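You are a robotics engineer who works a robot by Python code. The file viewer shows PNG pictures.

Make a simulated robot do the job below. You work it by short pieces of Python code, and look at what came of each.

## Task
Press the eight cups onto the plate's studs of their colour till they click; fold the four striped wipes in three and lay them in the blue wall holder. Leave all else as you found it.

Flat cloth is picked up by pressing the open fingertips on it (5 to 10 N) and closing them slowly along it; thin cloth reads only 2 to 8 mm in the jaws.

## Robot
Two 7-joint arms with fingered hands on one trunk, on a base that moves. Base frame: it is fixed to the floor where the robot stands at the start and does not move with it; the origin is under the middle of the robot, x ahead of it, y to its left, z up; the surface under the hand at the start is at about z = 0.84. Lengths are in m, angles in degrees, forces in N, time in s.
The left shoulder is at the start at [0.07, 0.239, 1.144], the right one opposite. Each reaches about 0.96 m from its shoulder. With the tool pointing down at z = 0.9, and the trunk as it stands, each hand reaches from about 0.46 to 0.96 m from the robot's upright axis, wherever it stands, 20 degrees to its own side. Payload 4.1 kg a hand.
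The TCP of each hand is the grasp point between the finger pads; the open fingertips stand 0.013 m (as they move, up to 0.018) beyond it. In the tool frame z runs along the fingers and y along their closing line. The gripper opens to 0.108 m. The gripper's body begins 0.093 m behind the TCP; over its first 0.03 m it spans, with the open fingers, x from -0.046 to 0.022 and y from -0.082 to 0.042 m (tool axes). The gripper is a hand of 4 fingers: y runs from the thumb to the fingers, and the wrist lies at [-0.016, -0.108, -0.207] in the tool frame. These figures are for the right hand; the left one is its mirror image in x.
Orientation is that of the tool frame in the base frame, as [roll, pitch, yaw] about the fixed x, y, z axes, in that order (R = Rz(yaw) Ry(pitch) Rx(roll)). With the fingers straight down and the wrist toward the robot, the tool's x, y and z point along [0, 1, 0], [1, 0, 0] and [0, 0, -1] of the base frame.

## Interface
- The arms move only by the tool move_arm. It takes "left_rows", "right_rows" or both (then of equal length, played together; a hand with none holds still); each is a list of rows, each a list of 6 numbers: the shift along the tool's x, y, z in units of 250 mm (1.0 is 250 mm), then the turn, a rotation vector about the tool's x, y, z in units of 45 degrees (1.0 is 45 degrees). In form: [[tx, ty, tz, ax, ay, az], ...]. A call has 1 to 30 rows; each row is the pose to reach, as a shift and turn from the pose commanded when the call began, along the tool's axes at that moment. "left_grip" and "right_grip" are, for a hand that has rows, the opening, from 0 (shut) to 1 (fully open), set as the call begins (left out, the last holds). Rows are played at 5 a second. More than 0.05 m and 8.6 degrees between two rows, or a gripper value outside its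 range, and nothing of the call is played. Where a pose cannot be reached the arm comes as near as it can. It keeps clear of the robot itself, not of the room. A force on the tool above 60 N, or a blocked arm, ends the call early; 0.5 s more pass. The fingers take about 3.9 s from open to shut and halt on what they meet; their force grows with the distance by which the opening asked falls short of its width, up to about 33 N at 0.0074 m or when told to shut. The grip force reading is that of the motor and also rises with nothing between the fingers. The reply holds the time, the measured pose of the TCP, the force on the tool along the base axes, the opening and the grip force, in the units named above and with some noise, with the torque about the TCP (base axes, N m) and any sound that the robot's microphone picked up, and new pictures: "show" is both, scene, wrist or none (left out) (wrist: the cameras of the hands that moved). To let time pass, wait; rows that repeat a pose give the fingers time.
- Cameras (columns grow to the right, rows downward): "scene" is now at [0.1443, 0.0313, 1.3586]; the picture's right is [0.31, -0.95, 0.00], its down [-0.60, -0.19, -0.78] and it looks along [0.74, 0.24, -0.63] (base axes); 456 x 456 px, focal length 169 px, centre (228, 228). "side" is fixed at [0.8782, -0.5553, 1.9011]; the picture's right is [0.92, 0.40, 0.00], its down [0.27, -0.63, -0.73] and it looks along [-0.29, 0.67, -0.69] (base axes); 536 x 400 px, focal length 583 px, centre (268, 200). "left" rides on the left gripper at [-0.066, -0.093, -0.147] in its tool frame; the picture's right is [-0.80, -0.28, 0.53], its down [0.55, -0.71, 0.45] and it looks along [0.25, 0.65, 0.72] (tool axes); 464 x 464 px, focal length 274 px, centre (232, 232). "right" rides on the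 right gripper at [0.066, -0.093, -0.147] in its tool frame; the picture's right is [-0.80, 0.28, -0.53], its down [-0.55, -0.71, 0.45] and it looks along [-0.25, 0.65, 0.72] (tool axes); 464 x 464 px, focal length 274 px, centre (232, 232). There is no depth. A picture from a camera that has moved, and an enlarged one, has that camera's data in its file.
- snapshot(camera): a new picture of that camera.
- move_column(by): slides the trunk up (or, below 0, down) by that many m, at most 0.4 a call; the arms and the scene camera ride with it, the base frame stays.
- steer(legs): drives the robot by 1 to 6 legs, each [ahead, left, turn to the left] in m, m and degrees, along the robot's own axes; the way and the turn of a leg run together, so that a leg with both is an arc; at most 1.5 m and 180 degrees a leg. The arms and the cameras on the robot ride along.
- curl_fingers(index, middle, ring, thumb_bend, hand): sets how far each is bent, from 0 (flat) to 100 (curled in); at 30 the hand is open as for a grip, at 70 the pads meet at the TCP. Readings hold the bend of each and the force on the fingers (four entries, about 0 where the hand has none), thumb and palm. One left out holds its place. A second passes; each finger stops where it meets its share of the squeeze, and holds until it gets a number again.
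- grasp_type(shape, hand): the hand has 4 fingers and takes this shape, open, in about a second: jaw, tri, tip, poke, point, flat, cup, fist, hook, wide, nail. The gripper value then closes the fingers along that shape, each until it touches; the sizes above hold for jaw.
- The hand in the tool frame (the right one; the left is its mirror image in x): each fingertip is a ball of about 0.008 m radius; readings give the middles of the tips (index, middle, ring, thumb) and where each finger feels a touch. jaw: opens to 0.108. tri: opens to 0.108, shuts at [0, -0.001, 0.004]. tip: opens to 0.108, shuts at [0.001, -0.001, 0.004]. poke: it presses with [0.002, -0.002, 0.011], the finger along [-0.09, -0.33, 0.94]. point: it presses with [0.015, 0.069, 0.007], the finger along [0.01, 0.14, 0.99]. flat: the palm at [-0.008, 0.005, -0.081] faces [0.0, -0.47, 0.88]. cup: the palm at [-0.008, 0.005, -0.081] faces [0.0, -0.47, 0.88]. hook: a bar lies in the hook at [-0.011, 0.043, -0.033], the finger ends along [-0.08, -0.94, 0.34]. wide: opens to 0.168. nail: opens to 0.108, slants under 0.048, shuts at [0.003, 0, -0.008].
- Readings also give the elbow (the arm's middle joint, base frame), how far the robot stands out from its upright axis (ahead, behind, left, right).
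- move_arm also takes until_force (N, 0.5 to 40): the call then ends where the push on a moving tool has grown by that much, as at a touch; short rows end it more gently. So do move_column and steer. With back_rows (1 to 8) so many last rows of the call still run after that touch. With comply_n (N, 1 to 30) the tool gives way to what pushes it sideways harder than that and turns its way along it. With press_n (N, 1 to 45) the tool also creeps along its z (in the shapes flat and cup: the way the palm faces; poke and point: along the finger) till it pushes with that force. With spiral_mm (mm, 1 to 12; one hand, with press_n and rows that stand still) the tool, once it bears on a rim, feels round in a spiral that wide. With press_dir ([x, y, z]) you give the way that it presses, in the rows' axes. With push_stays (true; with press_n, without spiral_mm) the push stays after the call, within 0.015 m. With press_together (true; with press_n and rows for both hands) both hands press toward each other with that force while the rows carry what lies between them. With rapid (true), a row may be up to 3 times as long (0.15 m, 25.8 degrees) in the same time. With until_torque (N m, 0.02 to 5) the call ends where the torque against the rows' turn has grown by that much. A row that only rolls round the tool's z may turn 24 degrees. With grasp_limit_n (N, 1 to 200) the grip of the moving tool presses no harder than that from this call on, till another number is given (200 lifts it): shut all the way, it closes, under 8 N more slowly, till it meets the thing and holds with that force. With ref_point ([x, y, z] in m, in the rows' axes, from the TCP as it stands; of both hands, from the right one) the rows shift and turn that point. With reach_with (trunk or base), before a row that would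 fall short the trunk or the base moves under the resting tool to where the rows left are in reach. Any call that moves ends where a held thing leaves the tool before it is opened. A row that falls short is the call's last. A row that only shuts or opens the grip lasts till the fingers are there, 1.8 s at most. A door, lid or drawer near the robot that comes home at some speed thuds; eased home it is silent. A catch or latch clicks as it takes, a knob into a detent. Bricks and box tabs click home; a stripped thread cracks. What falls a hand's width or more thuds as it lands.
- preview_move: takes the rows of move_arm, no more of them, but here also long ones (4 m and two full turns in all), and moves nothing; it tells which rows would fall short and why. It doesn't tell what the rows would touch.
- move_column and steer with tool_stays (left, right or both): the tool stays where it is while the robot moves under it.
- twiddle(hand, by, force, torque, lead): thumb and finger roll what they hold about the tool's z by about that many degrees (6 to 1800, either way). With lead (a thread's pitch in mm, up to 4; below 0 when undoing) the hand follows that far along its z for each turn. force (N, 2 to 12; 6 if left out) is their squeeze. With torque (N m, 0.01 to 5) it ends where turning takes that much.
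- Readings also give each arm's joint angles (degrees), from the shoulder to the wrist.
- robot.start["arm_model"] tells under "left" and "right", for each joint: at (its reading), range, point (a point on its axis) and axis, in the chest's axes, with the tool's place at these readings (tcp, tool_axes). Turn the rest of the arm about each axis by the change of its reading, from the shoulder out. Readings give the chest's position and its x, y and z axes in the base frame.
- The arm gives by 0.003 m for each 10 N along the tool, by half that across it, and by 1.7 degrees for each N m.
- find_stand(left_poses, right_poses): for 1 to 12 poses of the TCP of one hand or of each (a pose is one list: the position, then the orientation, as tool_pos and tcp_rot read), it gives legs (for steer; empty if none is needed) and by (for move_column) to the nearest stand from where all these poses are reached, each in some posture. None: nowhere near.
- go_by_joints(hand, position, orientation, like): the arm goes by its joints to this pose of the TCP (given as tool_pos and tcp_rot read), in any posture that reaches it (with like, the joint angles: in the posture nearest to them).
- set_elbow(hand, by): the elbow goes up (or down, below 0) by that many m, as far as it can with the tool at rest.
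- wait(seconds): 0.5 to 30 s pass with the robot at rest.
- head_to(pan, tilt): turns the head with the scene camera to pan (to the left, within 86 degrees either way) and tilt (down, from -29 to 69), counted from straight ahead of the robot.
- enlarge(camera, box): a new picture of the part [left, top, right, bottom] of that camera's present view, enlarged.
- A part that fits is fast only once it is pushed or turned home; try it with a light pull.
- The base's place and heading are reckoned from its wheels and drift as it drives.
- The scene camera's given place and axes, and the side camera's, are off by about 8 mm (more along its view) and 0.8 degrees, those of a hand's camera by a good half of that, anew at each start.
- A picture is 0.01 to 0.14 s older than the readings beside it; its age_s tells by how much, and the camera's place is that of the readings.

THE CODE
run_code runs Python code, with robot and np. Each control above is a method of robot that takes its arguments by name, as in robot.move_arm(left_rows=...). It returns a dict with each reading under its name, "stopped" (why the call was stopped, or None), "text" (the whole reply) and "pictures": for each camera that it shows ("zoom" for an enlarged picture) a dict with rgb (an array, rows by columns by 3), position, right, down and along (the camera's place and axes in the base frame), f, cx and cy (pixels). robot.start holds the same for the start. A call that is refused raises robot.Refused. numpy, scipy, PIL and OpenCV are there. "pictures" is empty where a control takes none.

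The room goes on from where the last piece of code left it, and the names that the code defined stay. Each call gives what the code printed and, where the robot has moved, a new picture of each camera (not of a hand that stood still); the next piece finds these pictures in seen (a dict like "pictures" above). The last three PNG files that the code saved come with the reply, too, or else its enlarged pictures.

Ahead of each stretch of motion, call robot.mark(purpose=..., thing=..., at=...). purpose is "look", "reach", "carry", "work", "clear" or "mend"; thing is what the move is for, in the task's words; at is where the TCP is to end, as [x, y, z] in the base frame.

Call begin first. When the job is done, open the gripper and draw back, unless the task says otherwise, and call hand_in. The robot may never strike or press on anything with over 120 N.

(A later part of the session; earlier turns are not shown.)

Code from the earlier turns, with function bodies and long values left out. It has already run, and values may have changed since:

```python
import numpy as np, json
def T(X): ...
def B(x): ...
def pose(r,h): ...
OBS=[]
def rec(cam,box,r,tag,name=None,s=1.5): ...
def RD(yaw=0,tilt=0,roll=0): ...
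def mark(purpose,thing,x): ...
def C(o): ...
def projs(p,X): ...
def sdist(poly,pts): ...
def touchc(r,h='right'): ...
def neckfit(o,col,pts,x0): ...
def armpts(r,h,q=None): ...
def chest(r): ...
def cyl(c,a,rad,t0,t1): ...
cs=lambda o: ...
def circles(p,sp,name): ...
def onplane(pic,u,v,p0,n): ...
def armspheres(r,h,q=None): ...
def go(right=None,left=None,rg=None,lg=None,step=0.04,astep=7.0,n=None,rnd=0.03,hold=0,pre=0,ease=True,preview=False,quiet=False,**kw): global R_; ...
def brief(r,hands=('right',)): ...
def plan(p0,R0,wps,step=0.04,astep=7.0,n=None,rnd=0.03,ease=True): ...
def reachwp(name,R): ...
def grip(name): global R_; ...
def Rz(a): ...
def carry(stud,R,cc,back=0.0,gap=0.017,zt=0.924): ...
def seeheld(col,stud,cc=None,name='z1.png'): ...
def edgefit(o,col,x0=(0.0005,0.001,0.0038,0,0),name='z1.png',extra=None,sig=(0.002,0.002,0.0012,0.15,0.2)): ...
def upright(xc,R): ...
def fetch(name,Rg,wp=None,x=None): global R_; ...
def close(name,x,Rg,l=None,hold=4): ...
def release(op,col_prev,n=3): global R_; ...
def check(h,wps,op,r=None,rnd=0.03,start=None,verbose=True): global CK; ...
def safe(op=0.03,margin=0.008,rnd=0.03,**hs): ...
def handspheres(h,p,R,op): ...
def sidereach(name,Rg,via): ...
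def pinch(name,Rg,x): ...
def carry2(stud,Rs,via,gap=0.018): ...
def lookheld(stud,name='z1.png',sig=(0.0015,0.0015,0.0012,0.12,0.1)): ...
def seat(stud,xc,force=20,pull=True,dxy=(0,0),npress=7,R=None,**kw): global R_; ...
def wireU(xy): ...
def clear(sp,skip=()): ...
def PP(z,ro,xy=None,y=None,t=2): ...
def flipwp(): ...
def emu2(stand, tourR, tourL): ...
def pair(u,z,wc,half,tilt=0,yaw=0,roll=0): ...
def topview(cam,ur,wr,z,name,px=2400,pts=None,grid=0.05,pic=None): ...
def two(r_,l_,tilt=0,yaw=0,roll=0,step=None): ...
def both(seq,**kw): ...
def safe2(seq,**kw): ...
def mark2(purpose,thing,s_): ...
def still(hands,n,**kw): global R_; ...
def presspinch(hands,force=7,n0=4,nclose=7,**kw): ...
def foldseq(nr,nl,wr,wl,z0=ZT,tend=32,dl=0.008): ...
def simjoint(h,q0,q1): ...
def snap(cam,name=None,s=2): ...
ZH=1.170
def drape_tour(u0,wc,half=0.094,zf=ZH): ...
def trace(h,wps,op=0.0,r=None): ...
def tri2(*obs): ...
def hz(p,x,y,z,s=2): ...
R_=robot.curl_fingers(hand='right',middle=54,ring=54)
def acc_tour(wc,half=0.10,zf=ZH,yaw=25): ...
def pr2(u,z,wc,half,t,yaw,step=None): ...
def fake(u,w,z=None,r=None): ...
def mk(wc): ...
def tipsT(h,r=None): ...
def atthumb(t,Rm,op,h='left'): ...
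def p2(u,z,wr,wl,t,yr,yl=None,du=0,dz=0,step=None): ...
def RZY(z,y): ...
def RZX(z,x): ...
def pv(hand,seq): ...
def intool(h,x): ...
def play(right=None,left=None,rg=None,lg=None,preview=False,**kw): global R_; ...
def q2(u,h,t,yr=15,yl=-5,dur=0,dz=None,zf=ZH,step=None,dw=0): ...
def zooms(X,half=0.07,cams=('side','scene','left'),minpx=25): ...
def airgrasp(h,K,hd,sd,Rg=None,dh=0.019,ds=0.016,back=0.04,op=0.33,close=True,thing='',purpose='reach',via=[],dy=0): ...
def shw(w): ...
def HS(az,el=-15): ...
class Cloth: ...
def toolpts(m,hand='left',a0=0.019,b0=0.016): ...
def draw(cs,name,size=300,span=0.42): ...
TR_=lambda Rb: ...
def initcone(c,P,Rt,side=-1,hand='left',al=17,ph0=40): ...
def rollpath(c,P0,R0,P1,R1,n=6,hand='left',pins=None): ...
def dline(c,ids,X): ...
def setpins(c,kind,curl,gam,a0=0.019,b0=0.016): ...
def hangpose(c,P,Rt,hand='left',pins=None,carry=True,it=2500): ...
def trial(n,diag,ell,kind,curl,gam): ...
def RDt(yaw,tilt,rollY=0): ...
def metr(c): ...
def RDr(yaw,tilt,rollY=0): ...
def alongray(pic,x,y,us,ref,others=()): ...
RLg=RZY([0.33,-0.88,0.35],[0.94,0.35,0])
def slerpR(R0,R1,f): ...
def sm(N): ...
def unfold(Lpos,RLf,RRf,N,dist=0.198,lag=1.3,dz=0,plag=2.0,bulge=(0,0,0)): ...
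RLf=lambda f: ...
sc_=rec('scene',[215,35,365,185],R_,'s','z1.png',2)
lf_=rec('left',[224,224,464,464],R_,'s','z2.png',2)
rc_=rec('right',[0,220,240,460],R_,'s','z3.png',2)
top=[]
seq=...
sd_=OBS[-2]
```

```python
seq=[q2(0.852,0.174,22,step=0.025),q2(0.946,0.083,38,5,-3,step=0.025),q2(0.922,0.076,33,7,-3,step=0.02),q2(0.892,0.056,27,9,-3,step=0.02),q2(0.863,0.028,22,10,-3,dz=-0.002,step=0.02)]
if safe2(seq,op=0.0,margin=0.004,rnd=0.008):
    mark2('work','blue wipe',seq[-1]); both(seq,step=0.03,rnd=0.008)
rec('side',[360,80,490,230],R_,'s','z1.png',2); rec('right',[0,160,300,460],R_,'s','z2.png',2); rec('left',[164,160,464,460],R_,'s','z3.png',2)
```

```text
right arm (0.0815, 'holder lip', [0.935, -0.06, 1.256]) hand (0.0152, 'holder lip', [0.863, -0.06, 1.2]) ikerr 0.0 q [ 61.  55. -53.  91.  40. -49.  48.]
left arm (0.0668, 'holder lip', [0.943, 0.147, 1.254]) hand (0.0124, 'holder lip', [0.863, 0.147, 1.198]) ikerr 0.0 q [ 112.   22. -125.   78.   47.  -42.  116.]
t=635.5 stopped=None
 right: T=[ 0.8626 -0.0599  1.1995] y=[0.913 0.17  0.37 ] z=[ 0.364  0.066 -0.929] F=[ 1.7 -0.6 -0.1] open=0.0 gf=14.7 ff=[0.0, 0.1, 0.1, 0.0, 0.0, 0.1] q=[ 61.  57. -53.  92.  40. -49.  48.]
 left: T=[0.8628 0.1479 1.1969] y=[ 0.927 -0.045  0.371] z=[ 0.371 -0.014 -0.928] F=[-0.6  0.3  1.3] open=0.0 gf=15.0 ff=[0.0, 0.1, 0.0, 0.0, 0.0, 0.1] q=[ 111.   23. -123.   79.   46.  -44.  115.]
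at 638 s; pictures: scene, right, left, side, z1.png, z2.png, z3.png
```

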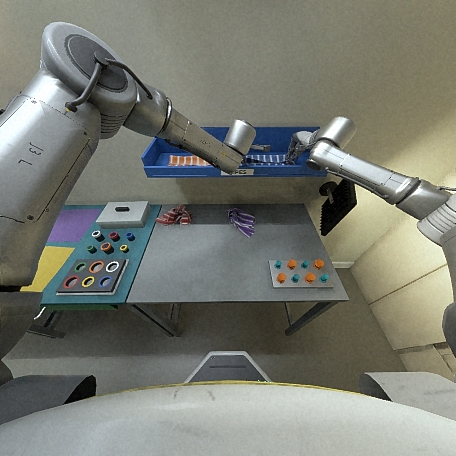

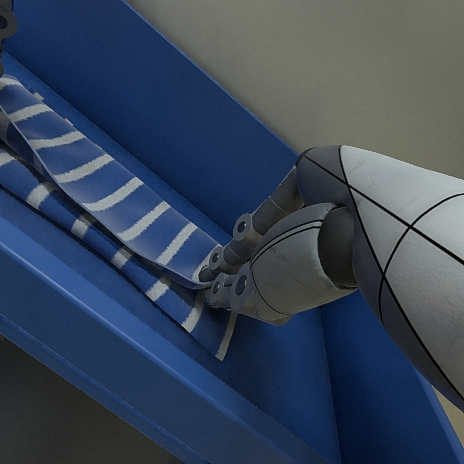

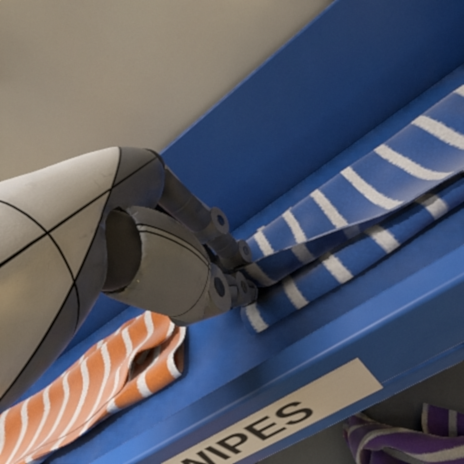

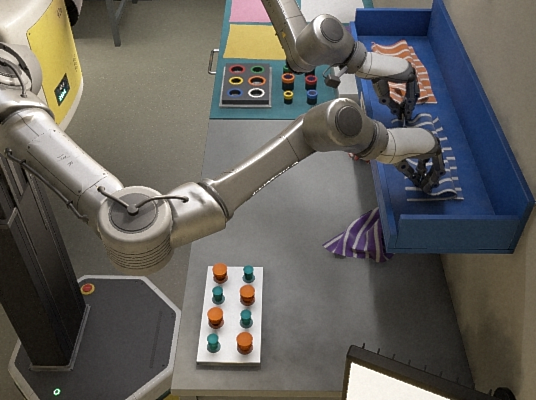

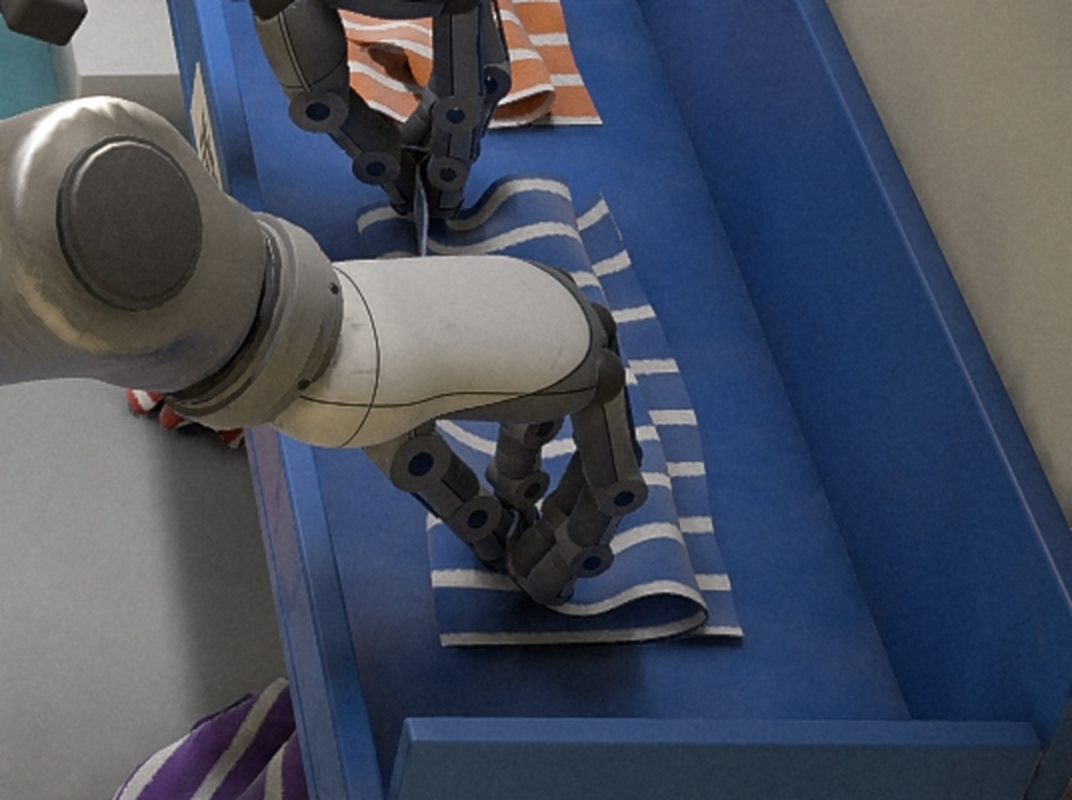

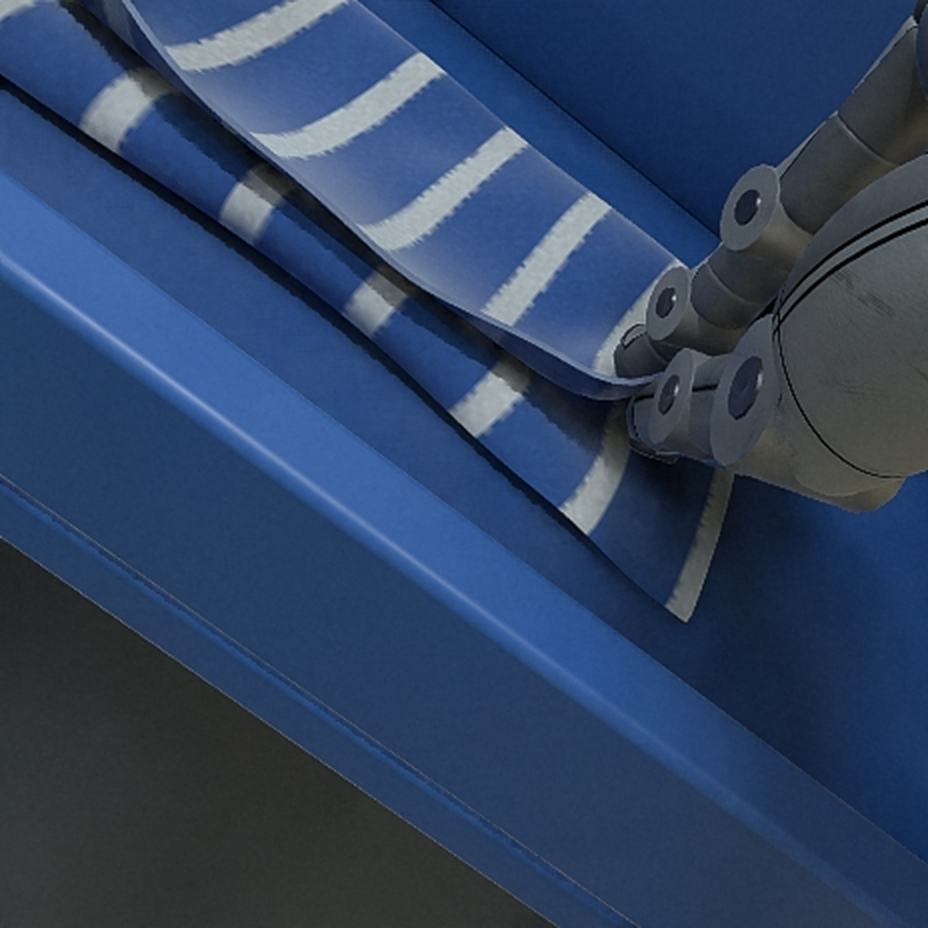

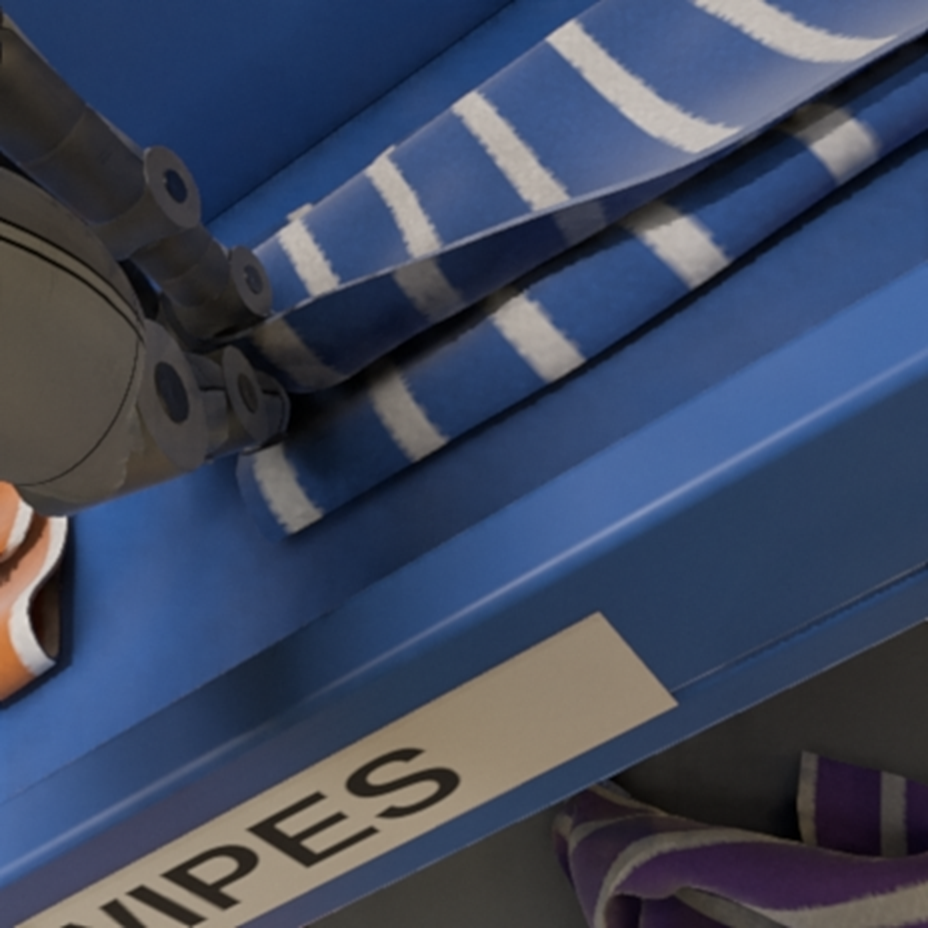

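```python
s1=q2(0.859,0.032,22,10,-3,dz=-0.002); s2=q2(0.856,0.07,22,10,-3,dz=-0.002)
if safe2([s1,s2],op=0.03,margin=0.002,rnd=0.005):
    mark2('clear','blue wipe',s2)
    both([s1],n=3,ease=False,hold=1,rg=0.26,lg=0.26)
    both([s2],step=0.02)
rec('side',[360,80,490,230],R_,'s','z1.png',2); rec('right',[0,160,300,460],R_,'s','z2.png',2); rec('left',[164,160,464,460],R_,'s','z3.png',2)
```

```text
right arm (0.1271, 'holder R', [0.858, -0.06, 1.213]) hand (0.0186, 'holder lip', [0.858, -0.06, 1.213]) ikerr 0.0 q [ 65.  58. -53.  93.  44. -52.  48.]
left arm (0.1221, 'holder lip', [0.858, 0.147, 1.211]) hand (0.0164, 'holder lip', [0.858, 0.147, 1.211]) ikerr 0.0 q [ 115.   24. -122.   81.   51.  -44.  112.]
t=644.4 stopped=None
 right: T=[ 0.8583 -0.0601  1.2041] y=[0.912 0.161 0.378] z=[ 0.372  0.066 -0.926] F=[ 0.3 -1.8 -1.5] open=0.0288 gf=0.0 ff=[0.0, 0.0, 0.0, 0.1, 0.1, 0.1] q=[ 61.  57. -53.  94.  39. -50.  49.]
 left: T=[0.859  0.1457 1.2025] y=[ 0.924 -0.052  0.379] z=[ 0.379 -0.025 -0.925] F=[-0.   0.2 -0.4] open=0.0288 gf=0.1 ff=[0.0, 0.1, 0.0, 0.1, 0.1, 0.0] q=[ 112.   23. -122.   81.   45.  -44.  116.]
t=645.6 stopped=None
 right: T=[ 0.8567 -0.0595  1.2423] y=[0.916 0.159 0.368] z=[ 0.362  0.066 -0.93 ] F=[-0.3 -1.1 -1.8] open=0.0288 gf=0.0 ff=[0.0, 0.0, 0.0, 0.1, 0.1, 0.0] q=[ 64.  58. -52.  94.  44. -53.  47.]
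 left: T=[0.856  0.1478 1.2401] y=[ 0.928 -0.042  0.37 ] z=[ 0.369 -0.021 -0.929] F=[-0.7  1.9  1.6] open=0.0288 gf=0.0 ff=[0.1, 0.1, 0.1, 0.0, 0.0, 0.1] q=[ 116.   25. -122.   82.   51.  -44.  112.]
at 646 s; pictures: scene, right, left, side, z1.png, z2.png, z3.png
```

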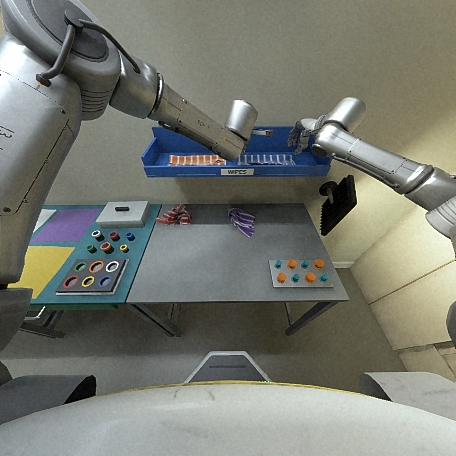

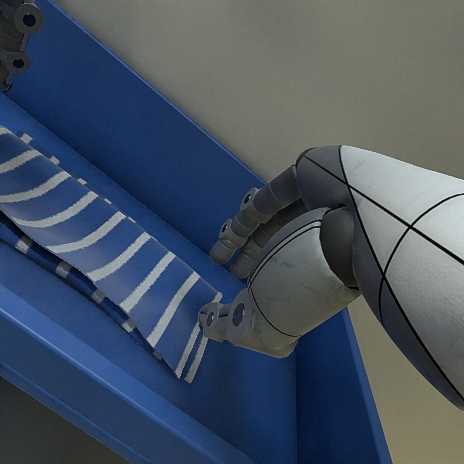

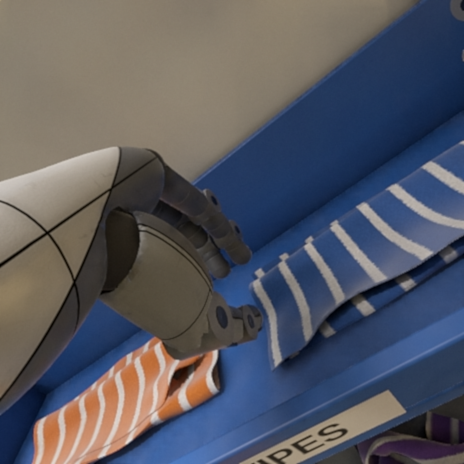

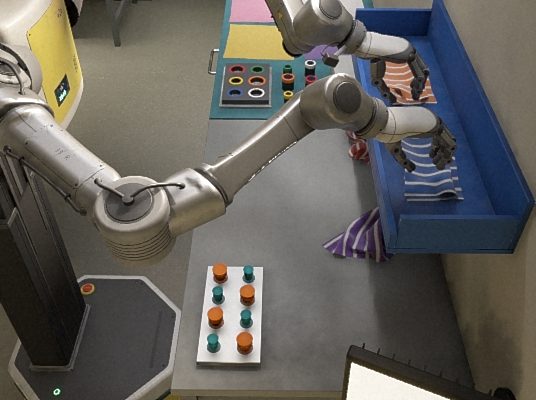

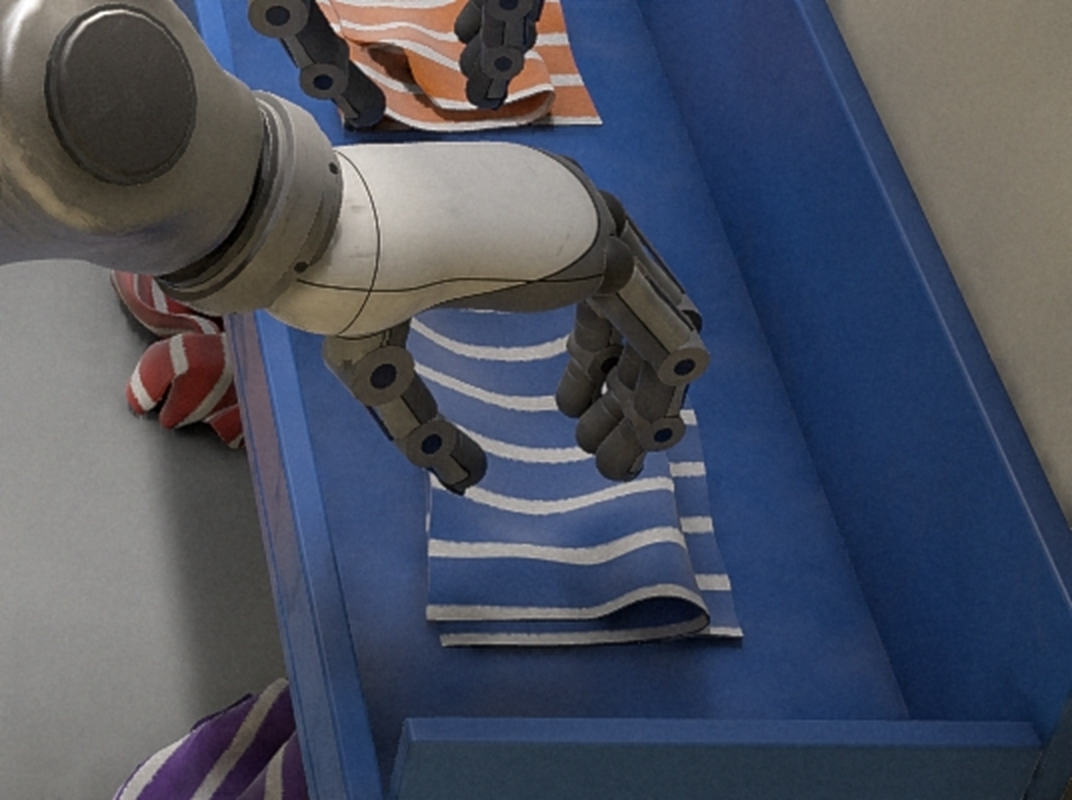

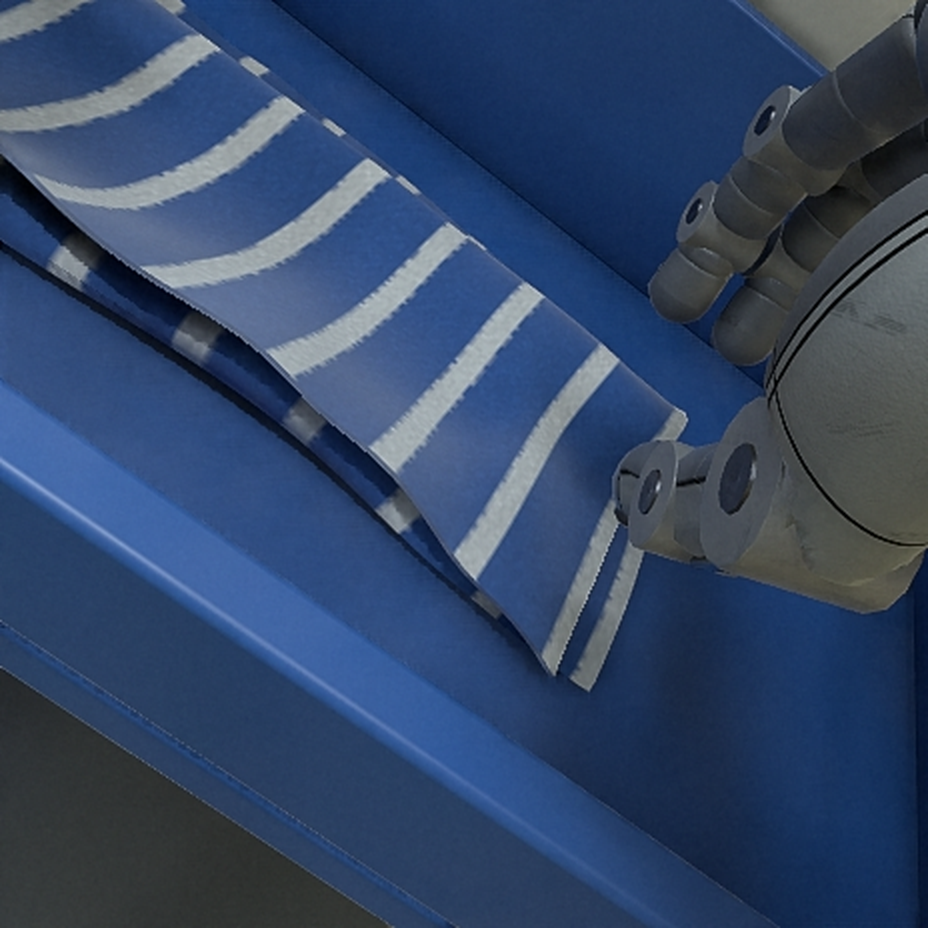

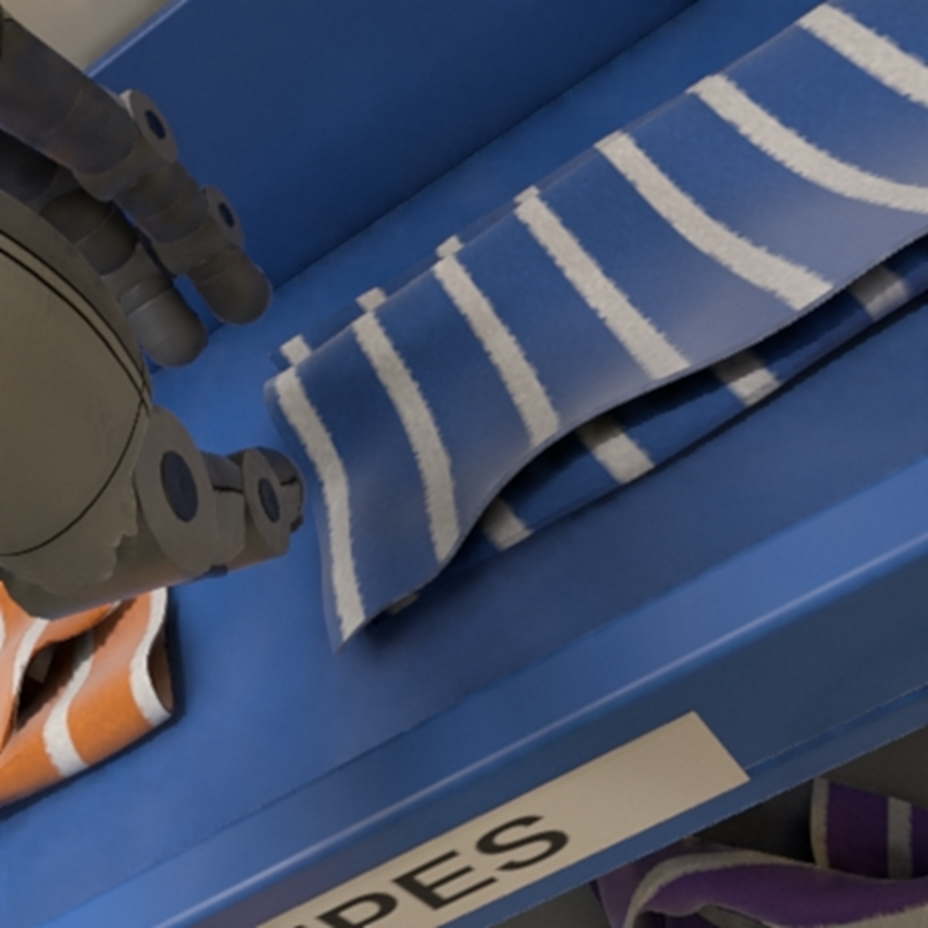

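```python
wR=[(B([0.83,-0.06,1.285]),RD(10,22)),(B([0.70,-0.04,1.27]),RD(10,18)),(B([0.66,0.02,1.02]),RD(10,12))]
wL=[(B([0.83,0.15,1.285]),RD(-3,22)),(B([0.70,0.22,1.27]),RD(-10,20)),(B([0.66,0.30,1.10]),RD(-25,18))]
if safe(op=0.04,right=wR,left=wL):
    mark('reach','purple wipe',[0.66,0.02,1.02]); go(right=wR,left=wL,rg=0.36,lg=0.34)
zs=zooms([0.83,0.12,0.86],0.15,('right','scene','left'))
for z in zs: print(z['cam'],T(z['position']).round(3))
```

```text
right arm (0.1678, 'holder R', [0.846, -0.06, 1.259]) hand (0.0387, 'holder lip', [0.846, -0.06, 1.259]) ikerr 0.0 q [ 41.  56. -61. 121.  16. -65.  71.]
left arm (0.1617, 'holder lip', [0.846, 0.149, 1.257]) hand (0.0365, 'holder lip', [0.846, 0.149, 1.257]) ikerr 0.0 q [  98.   57. -124.  121.   -1.  -42.  121.]
t=649.5 stopped=None
 right: T=[0.6616 0.0206 1.019 ] y=[0.963 0.165 0.213] z=[ 0.21   0.034 -0.977] F=[ 0.1 -1.5 -0.9] open=0.0388 gf=0.1 ff=[0.1, 0.1, 0.0, 0.0, 0.0, 0.1] q=[ 40.  56. -61. 121.  15. -65.  72.]
 left: T=[0.6616 0.3006 1.0996] y=[ 0.859 -0.409  0.307] z=[ 0.281 -0.125 -0.952] F=[-1.8  0.3  0. ] open=0.0368 gf=0.0 ff=[0.0, 0.1, 0.1, 0.0, 0.0, 0.0] q=[  98.   57. -125.  121.   -1.  -43.  121.]
right [0.529 0.064 1.143]
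scene [0.167 0.212 1.541]
left [0.512 0.298 1.212]
at 650 s; pictures: scene, right, left, side, z1.png, z2.png, z3.png
```

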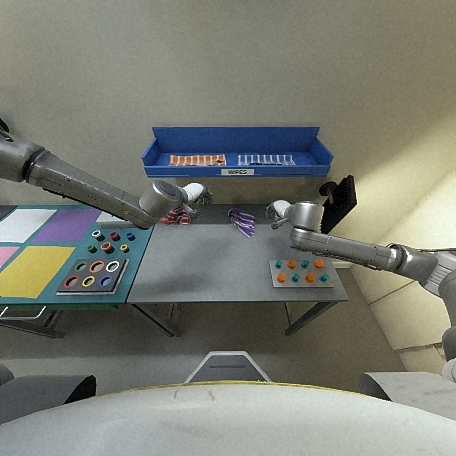

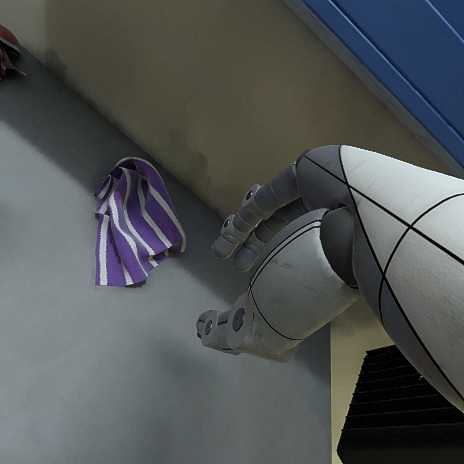

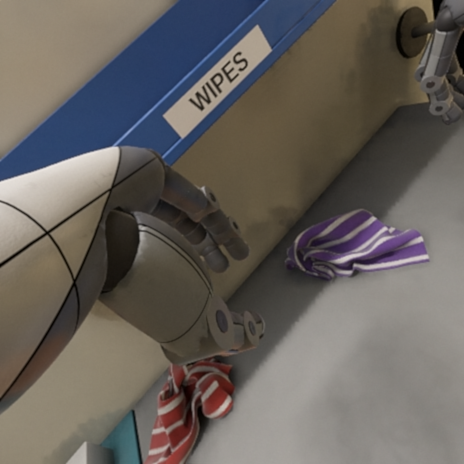

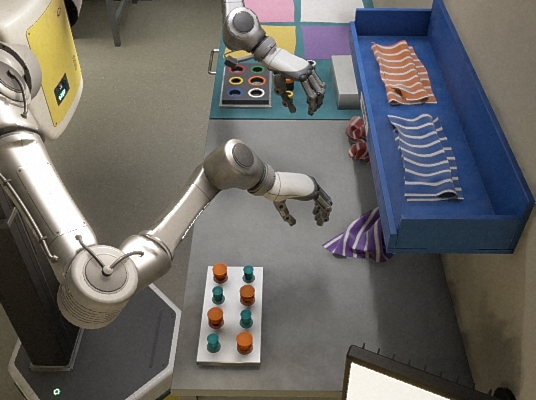

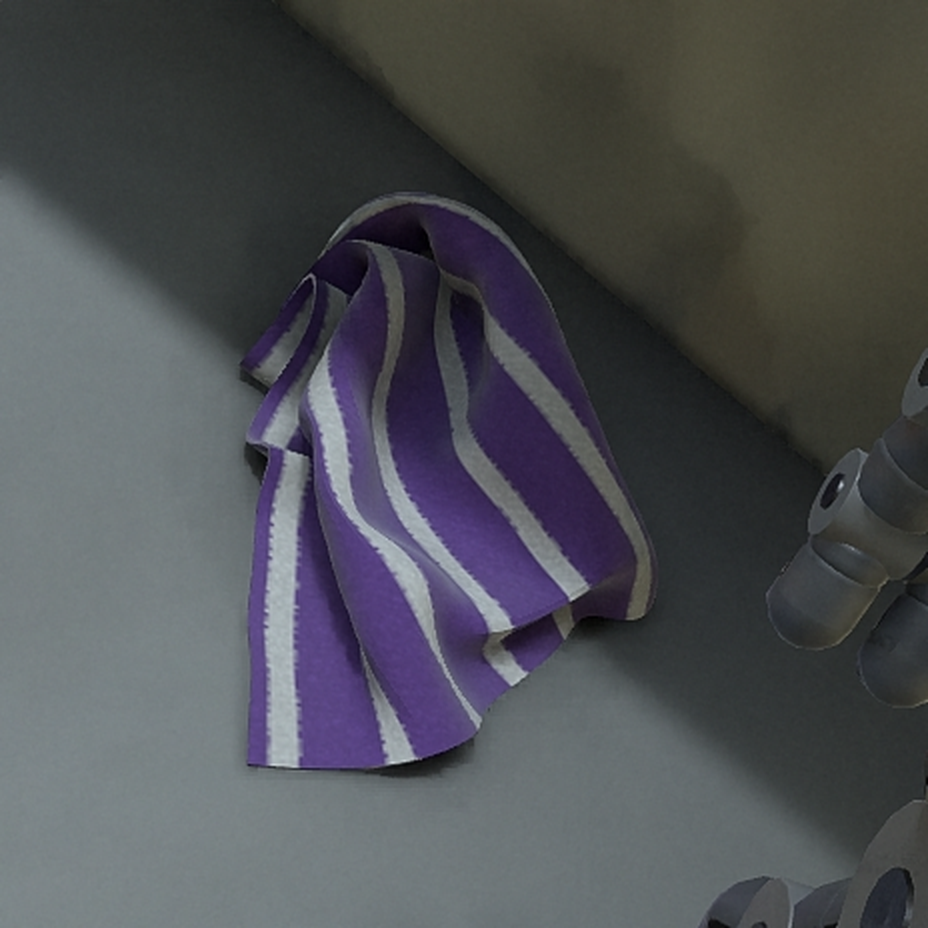

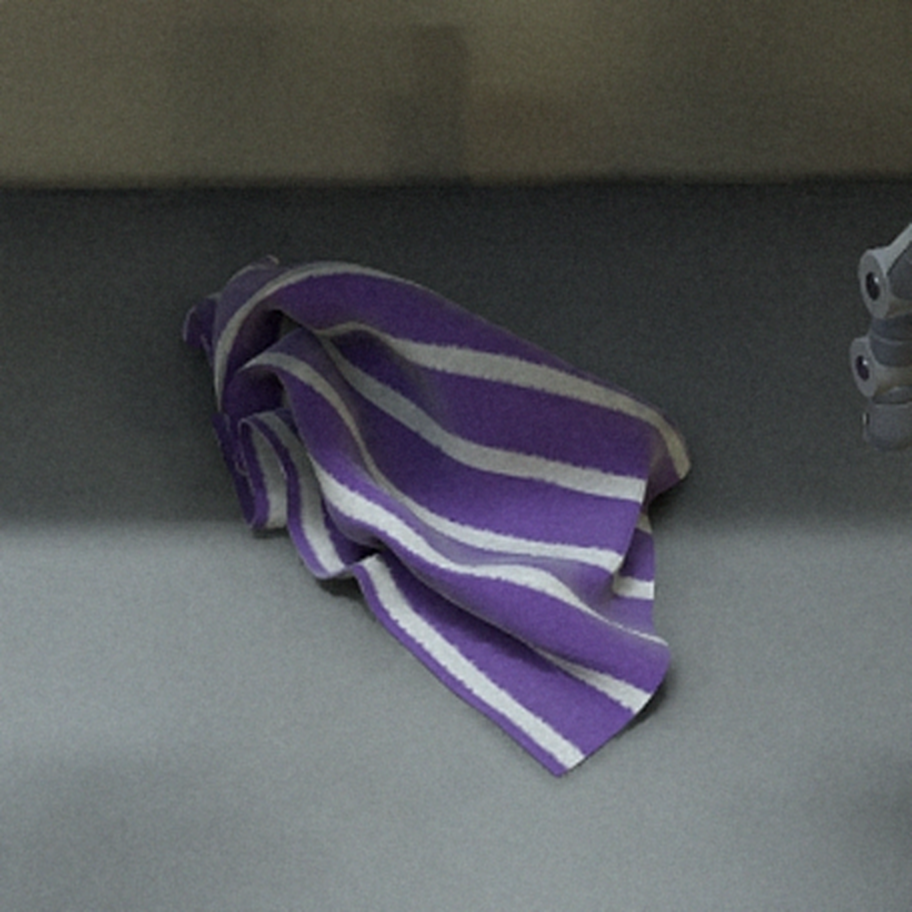

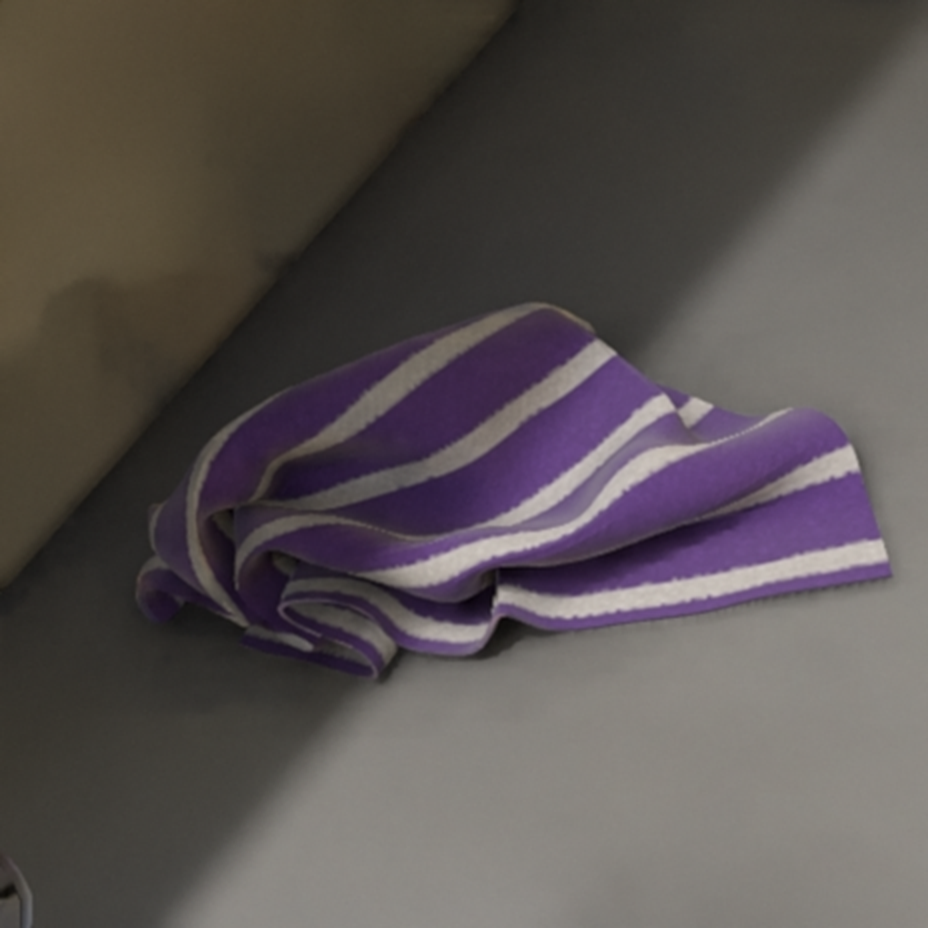

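```python
rc_,sc_,lf_=zs
print('corner',tri2((rc_,248,766,2),(sc_,560,777,2),(lf_,892,574,2)))
print('s2 end',tri2((rc_,400,763,2),(sc_,644,705,2),(lf_,855,458,2)))
print('s3 end',tri2((rc_,481,725,2),(sc_,668,643,2),(lf_,790,410,2)))
print('s3 mid',tri2((rc_,415,585,2),(sc_,540,580,2),(lf_,665,458,2)))
print('s3 far',tri2((rc_,335,470,2),(sc_,380,520,2),(lf_,470,552,2)))
print('s4 end',tri2((rc_,520,680,2),(sc_,655,590,2),(lf_,706,404,2)))
print('s4 kink',tri2((rc_,500,628,2),(sc_,620,562,2),(lf_,668,400,2)))
print('s5 kink',tri2((rc_,577,595,2),(sc_,642,490,2),(lf_,605,347,2)))
print('s6 end',tri2((rc_,637,619,2),(sc_,683,475,2)))
```

```text
corner (array([0.715, 0.099, 0.842]), [0.0011, 0.0011, 0.0008])
s2 end (array([0.739, 0.071, 0.847]), [0.0009, 0.0008, 0.0006])
s3 end (array([0.763, 0.061, 0.848]), [0.0006, 0.001, 0.0005])
s3 mid (array([0.77 , 0.102, 0.87 ]), [0.0005, 0.001, 0.0008])
s3 far (array([0.808, 0.147, 0.854]), [0.0066, 0.0035, 0.0041])
s4 end (array([0.792, 0.061, 0.84 ]), [0.0006, 0.0011, 0.0007])
s4 kink (array([0.788, 0.076, 0.859]), [0.0012, 0.0014, 0.0007])
s5 kink (array([0.815, 0.065, 0.863]), [0.0012, 0.0008, 0.0006])
s6 end (array([0.844, 0.045, 0.842]), [0.0005, 0.0005])
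at 650 s; pictures: none, as the robot has not moved
```

```python
Rg=RD(-25,6); G=np.array([0.760,0.089,0.858])
wR=[(B(G+[-0.012,-0.004,0.05]),Rg),(B(G),Rg,0.018)]
if safe(op=0.04,right=wR,rnd=0.015):
    mark('reach','purple wipe',G); go(right=wR,rnd=0.015)
    rec('right',[64,160,284,380],R_,'l1','z1.png',2)
    if abs(R_['right_ft_force'][2])<10:
        still(['right'],2,right_grip=0.0); rec('right',[64,160,284,380],R_,'l1','z2.png',2)
```

```text
right arm (0.096, 'cups', [0.76, 0.089, 0.858]) hand (0.1015, 'holder floor', [0.672, 0.028, 1.006]) ikerr 0.0 q [ 46.  22. -66.  73.   8. -75.  93.]
t=652.6 stopped=None
 right: T=[0.7602 0.0883 0.8578] y=[ 0.903 -0.417  0.103] z=[ 0.093 -0.045 -0.995] F=[-0.3 -0.4  1. ] open=0.0388 gf=0.1 ff=[0.0, 0.0, 0.0, 0.0, 0.1, 0.1] q=[ 46.  23. -66.  74.   8. -75.  93.]
t=655.7 stopped=None
 right: T=[0.7601 0.0883 0.8583] y=[ 0.903 -0.417  0.103] z=[ 0.093 -0.045 -0.995] F=[-0.  -0.6  2.6] open=0.0 gf=15.1 ff=[0.0, 0.0, 0.0, 0.1, 0.0, 0.0] q=[ 46.  23. -66.  74.   8. -75.  93.]
  [right_mean force]: [0.01, -0.31, 1.46]
at 656 s; pictures: scene, right, side, z1.png, z2.png
```

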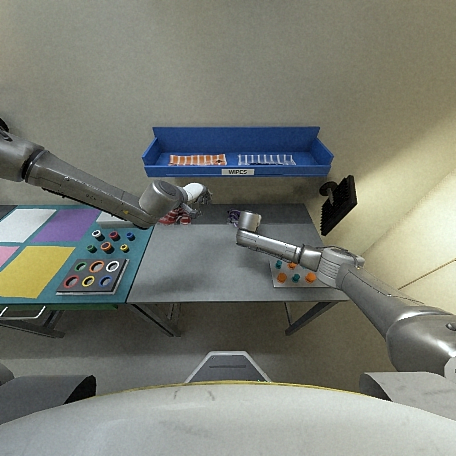

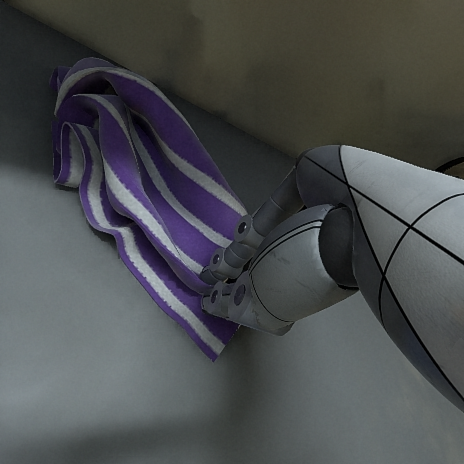

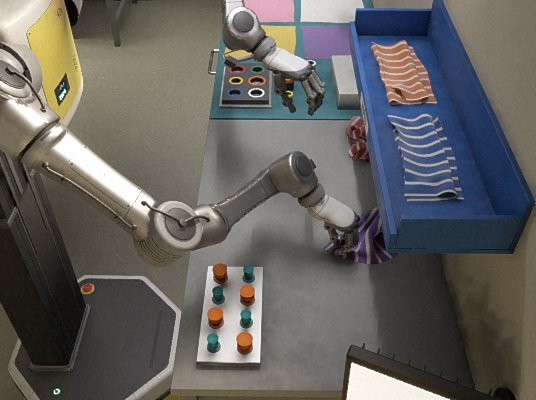

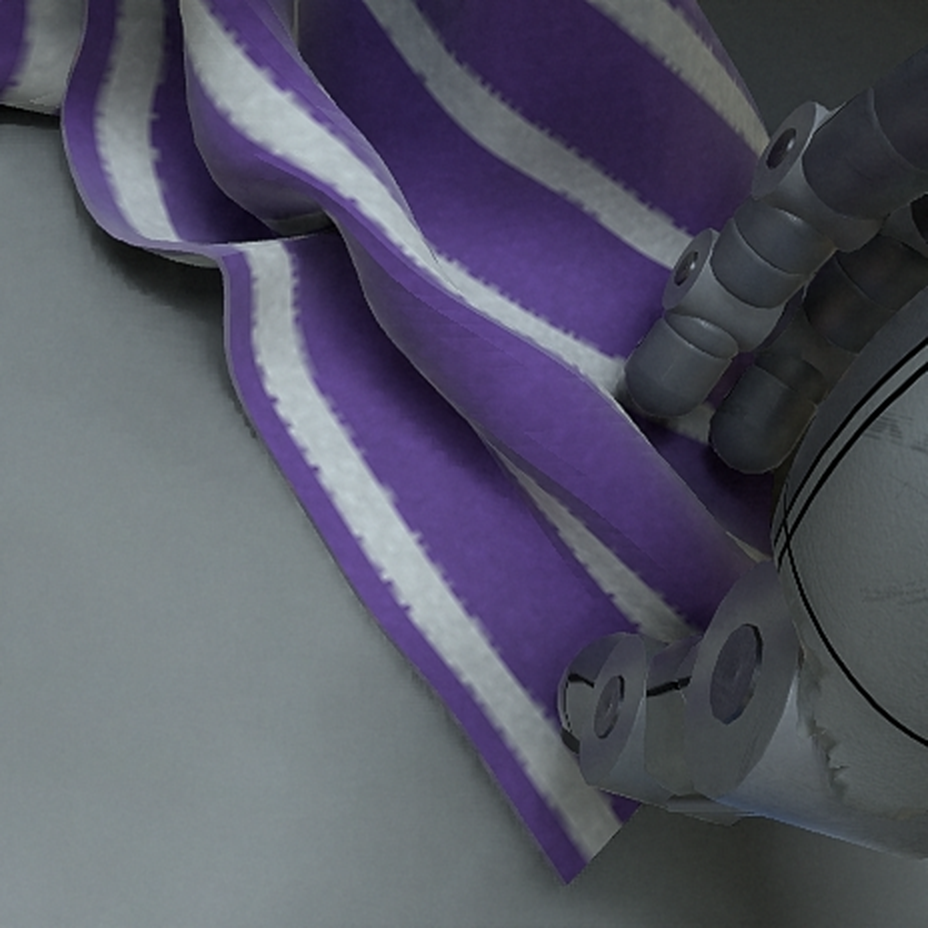

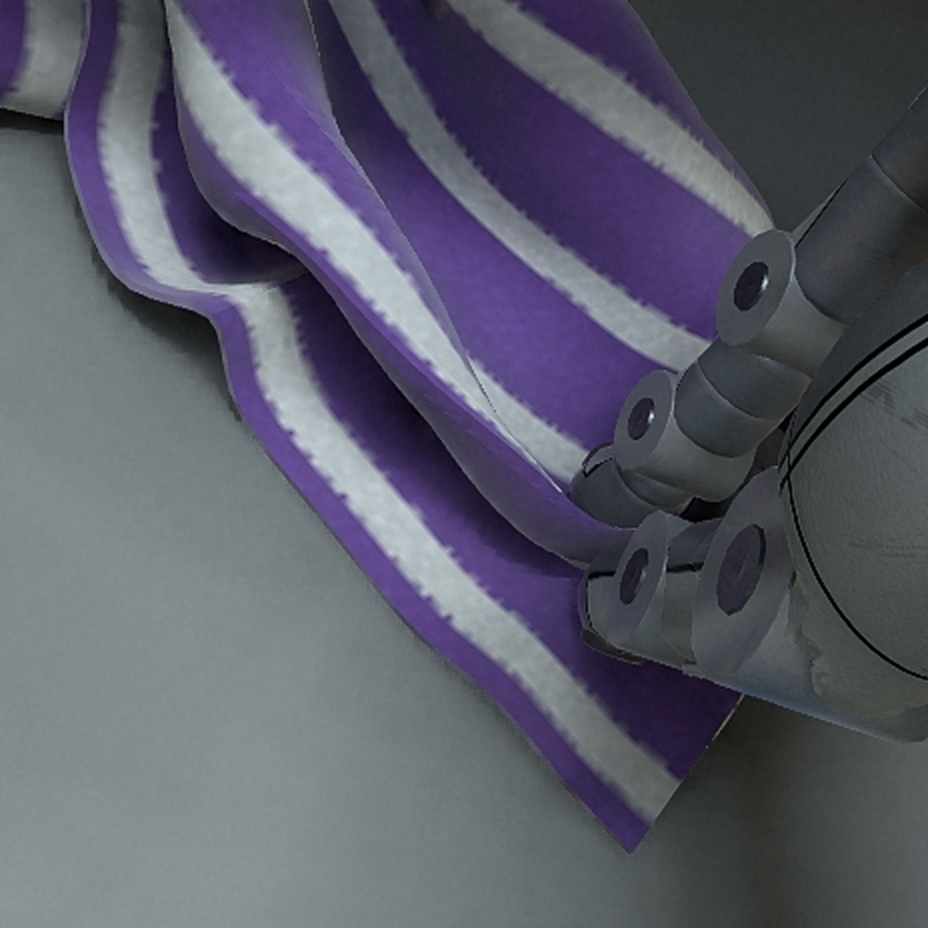

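```python
wR=[(B([0.745,0.09,0.90]),RD(-25,6),0.025),(B([0.655,0.11,1.05]),RD(-10,8)),(B([0.645,0.14,1.52]),RD(25,8))]
R0=pose(R_,'left')[1]
wL=[(B([0.65,0.34,1.14]),slerpR(R0,RLg,0.5)),(B([0.64,0.29,1.19]),RLg)]
if safe(op=0.036,right=wR,left=wL):
    mark('carry','purple wipe',[0.645,0.14,1.52]); go(right=wR,left=wL,step=0.038)
```

```text
right arm (0.1066, 'cups', [0.753, 0.089, 0.877]) hand (0.0766, 'holder floor', [0.654, 0.114, 1.107]) ikerr 0.0 q [  92.   39.  -26.  103.   70. -109.   46.]
left arm (0.111, 'table', [0.64, 0.29, 1.19]) hand (0.0746, 'holder floor', [0.66, 0.306, 1.104]) ikerr 0.0 q [  9.  18. -24. 107. -41.  -1. 165.]
t=661.2 stopped=None
 right: T=[0.6437 0.1396 1.5196] y=[0.9   0.412 0.141] z=[ 0.127  0.06  -0.99 ] F=[ 0.4  0.5 -1.6] open=0.0 gf=14.2 ff=[0.1, 0.0, 0.1, 0.1, 0.0, 0.1] q=[  96.   47.  -35.  105.   77. -101.   50.]
 left: T=[0.64   0.2894 1.1902] y=[ 0.934  0.357 -0.006] z=[ 0.336 -0.874  0.352] F=[ 2.1  1.6 -2.2] open=0.0368 gf=0.0 ff=[0.0, 0.1, 0.1, 0.0, 0.0, 0.1] q=[  8.  17. -25. 110. -28.  -4. 150.]
at 661 s; pictures: scene, right, left, side
```

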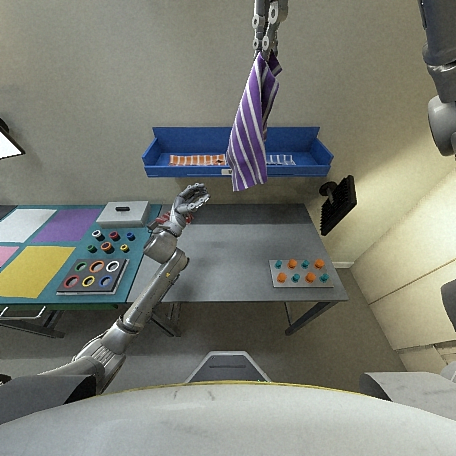

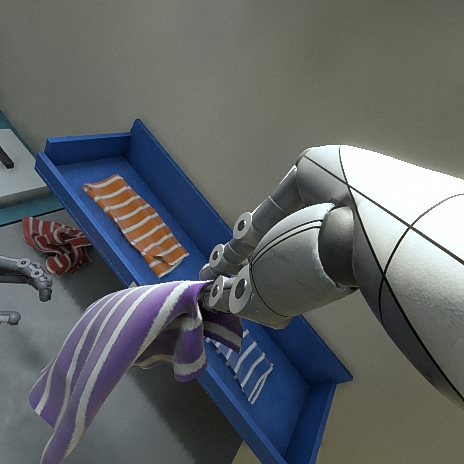

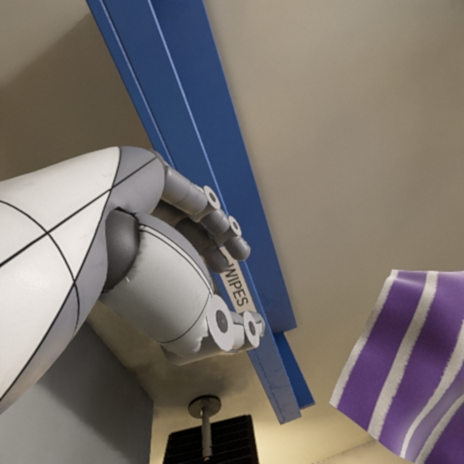

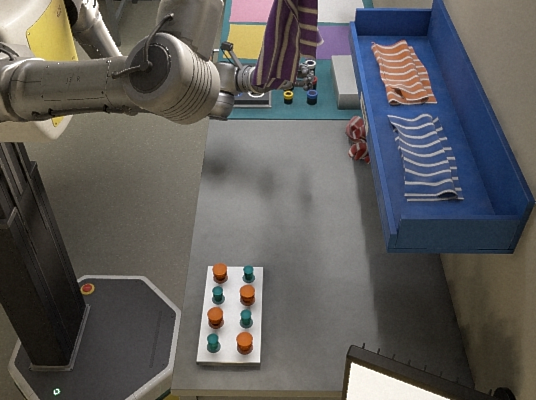

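```python
zs=zooms([0.645,0.14,1.33],0.2,('side','scene','left'))
```

```text
at 665 s; pictures: z1.png, z2.png, z3.png
```

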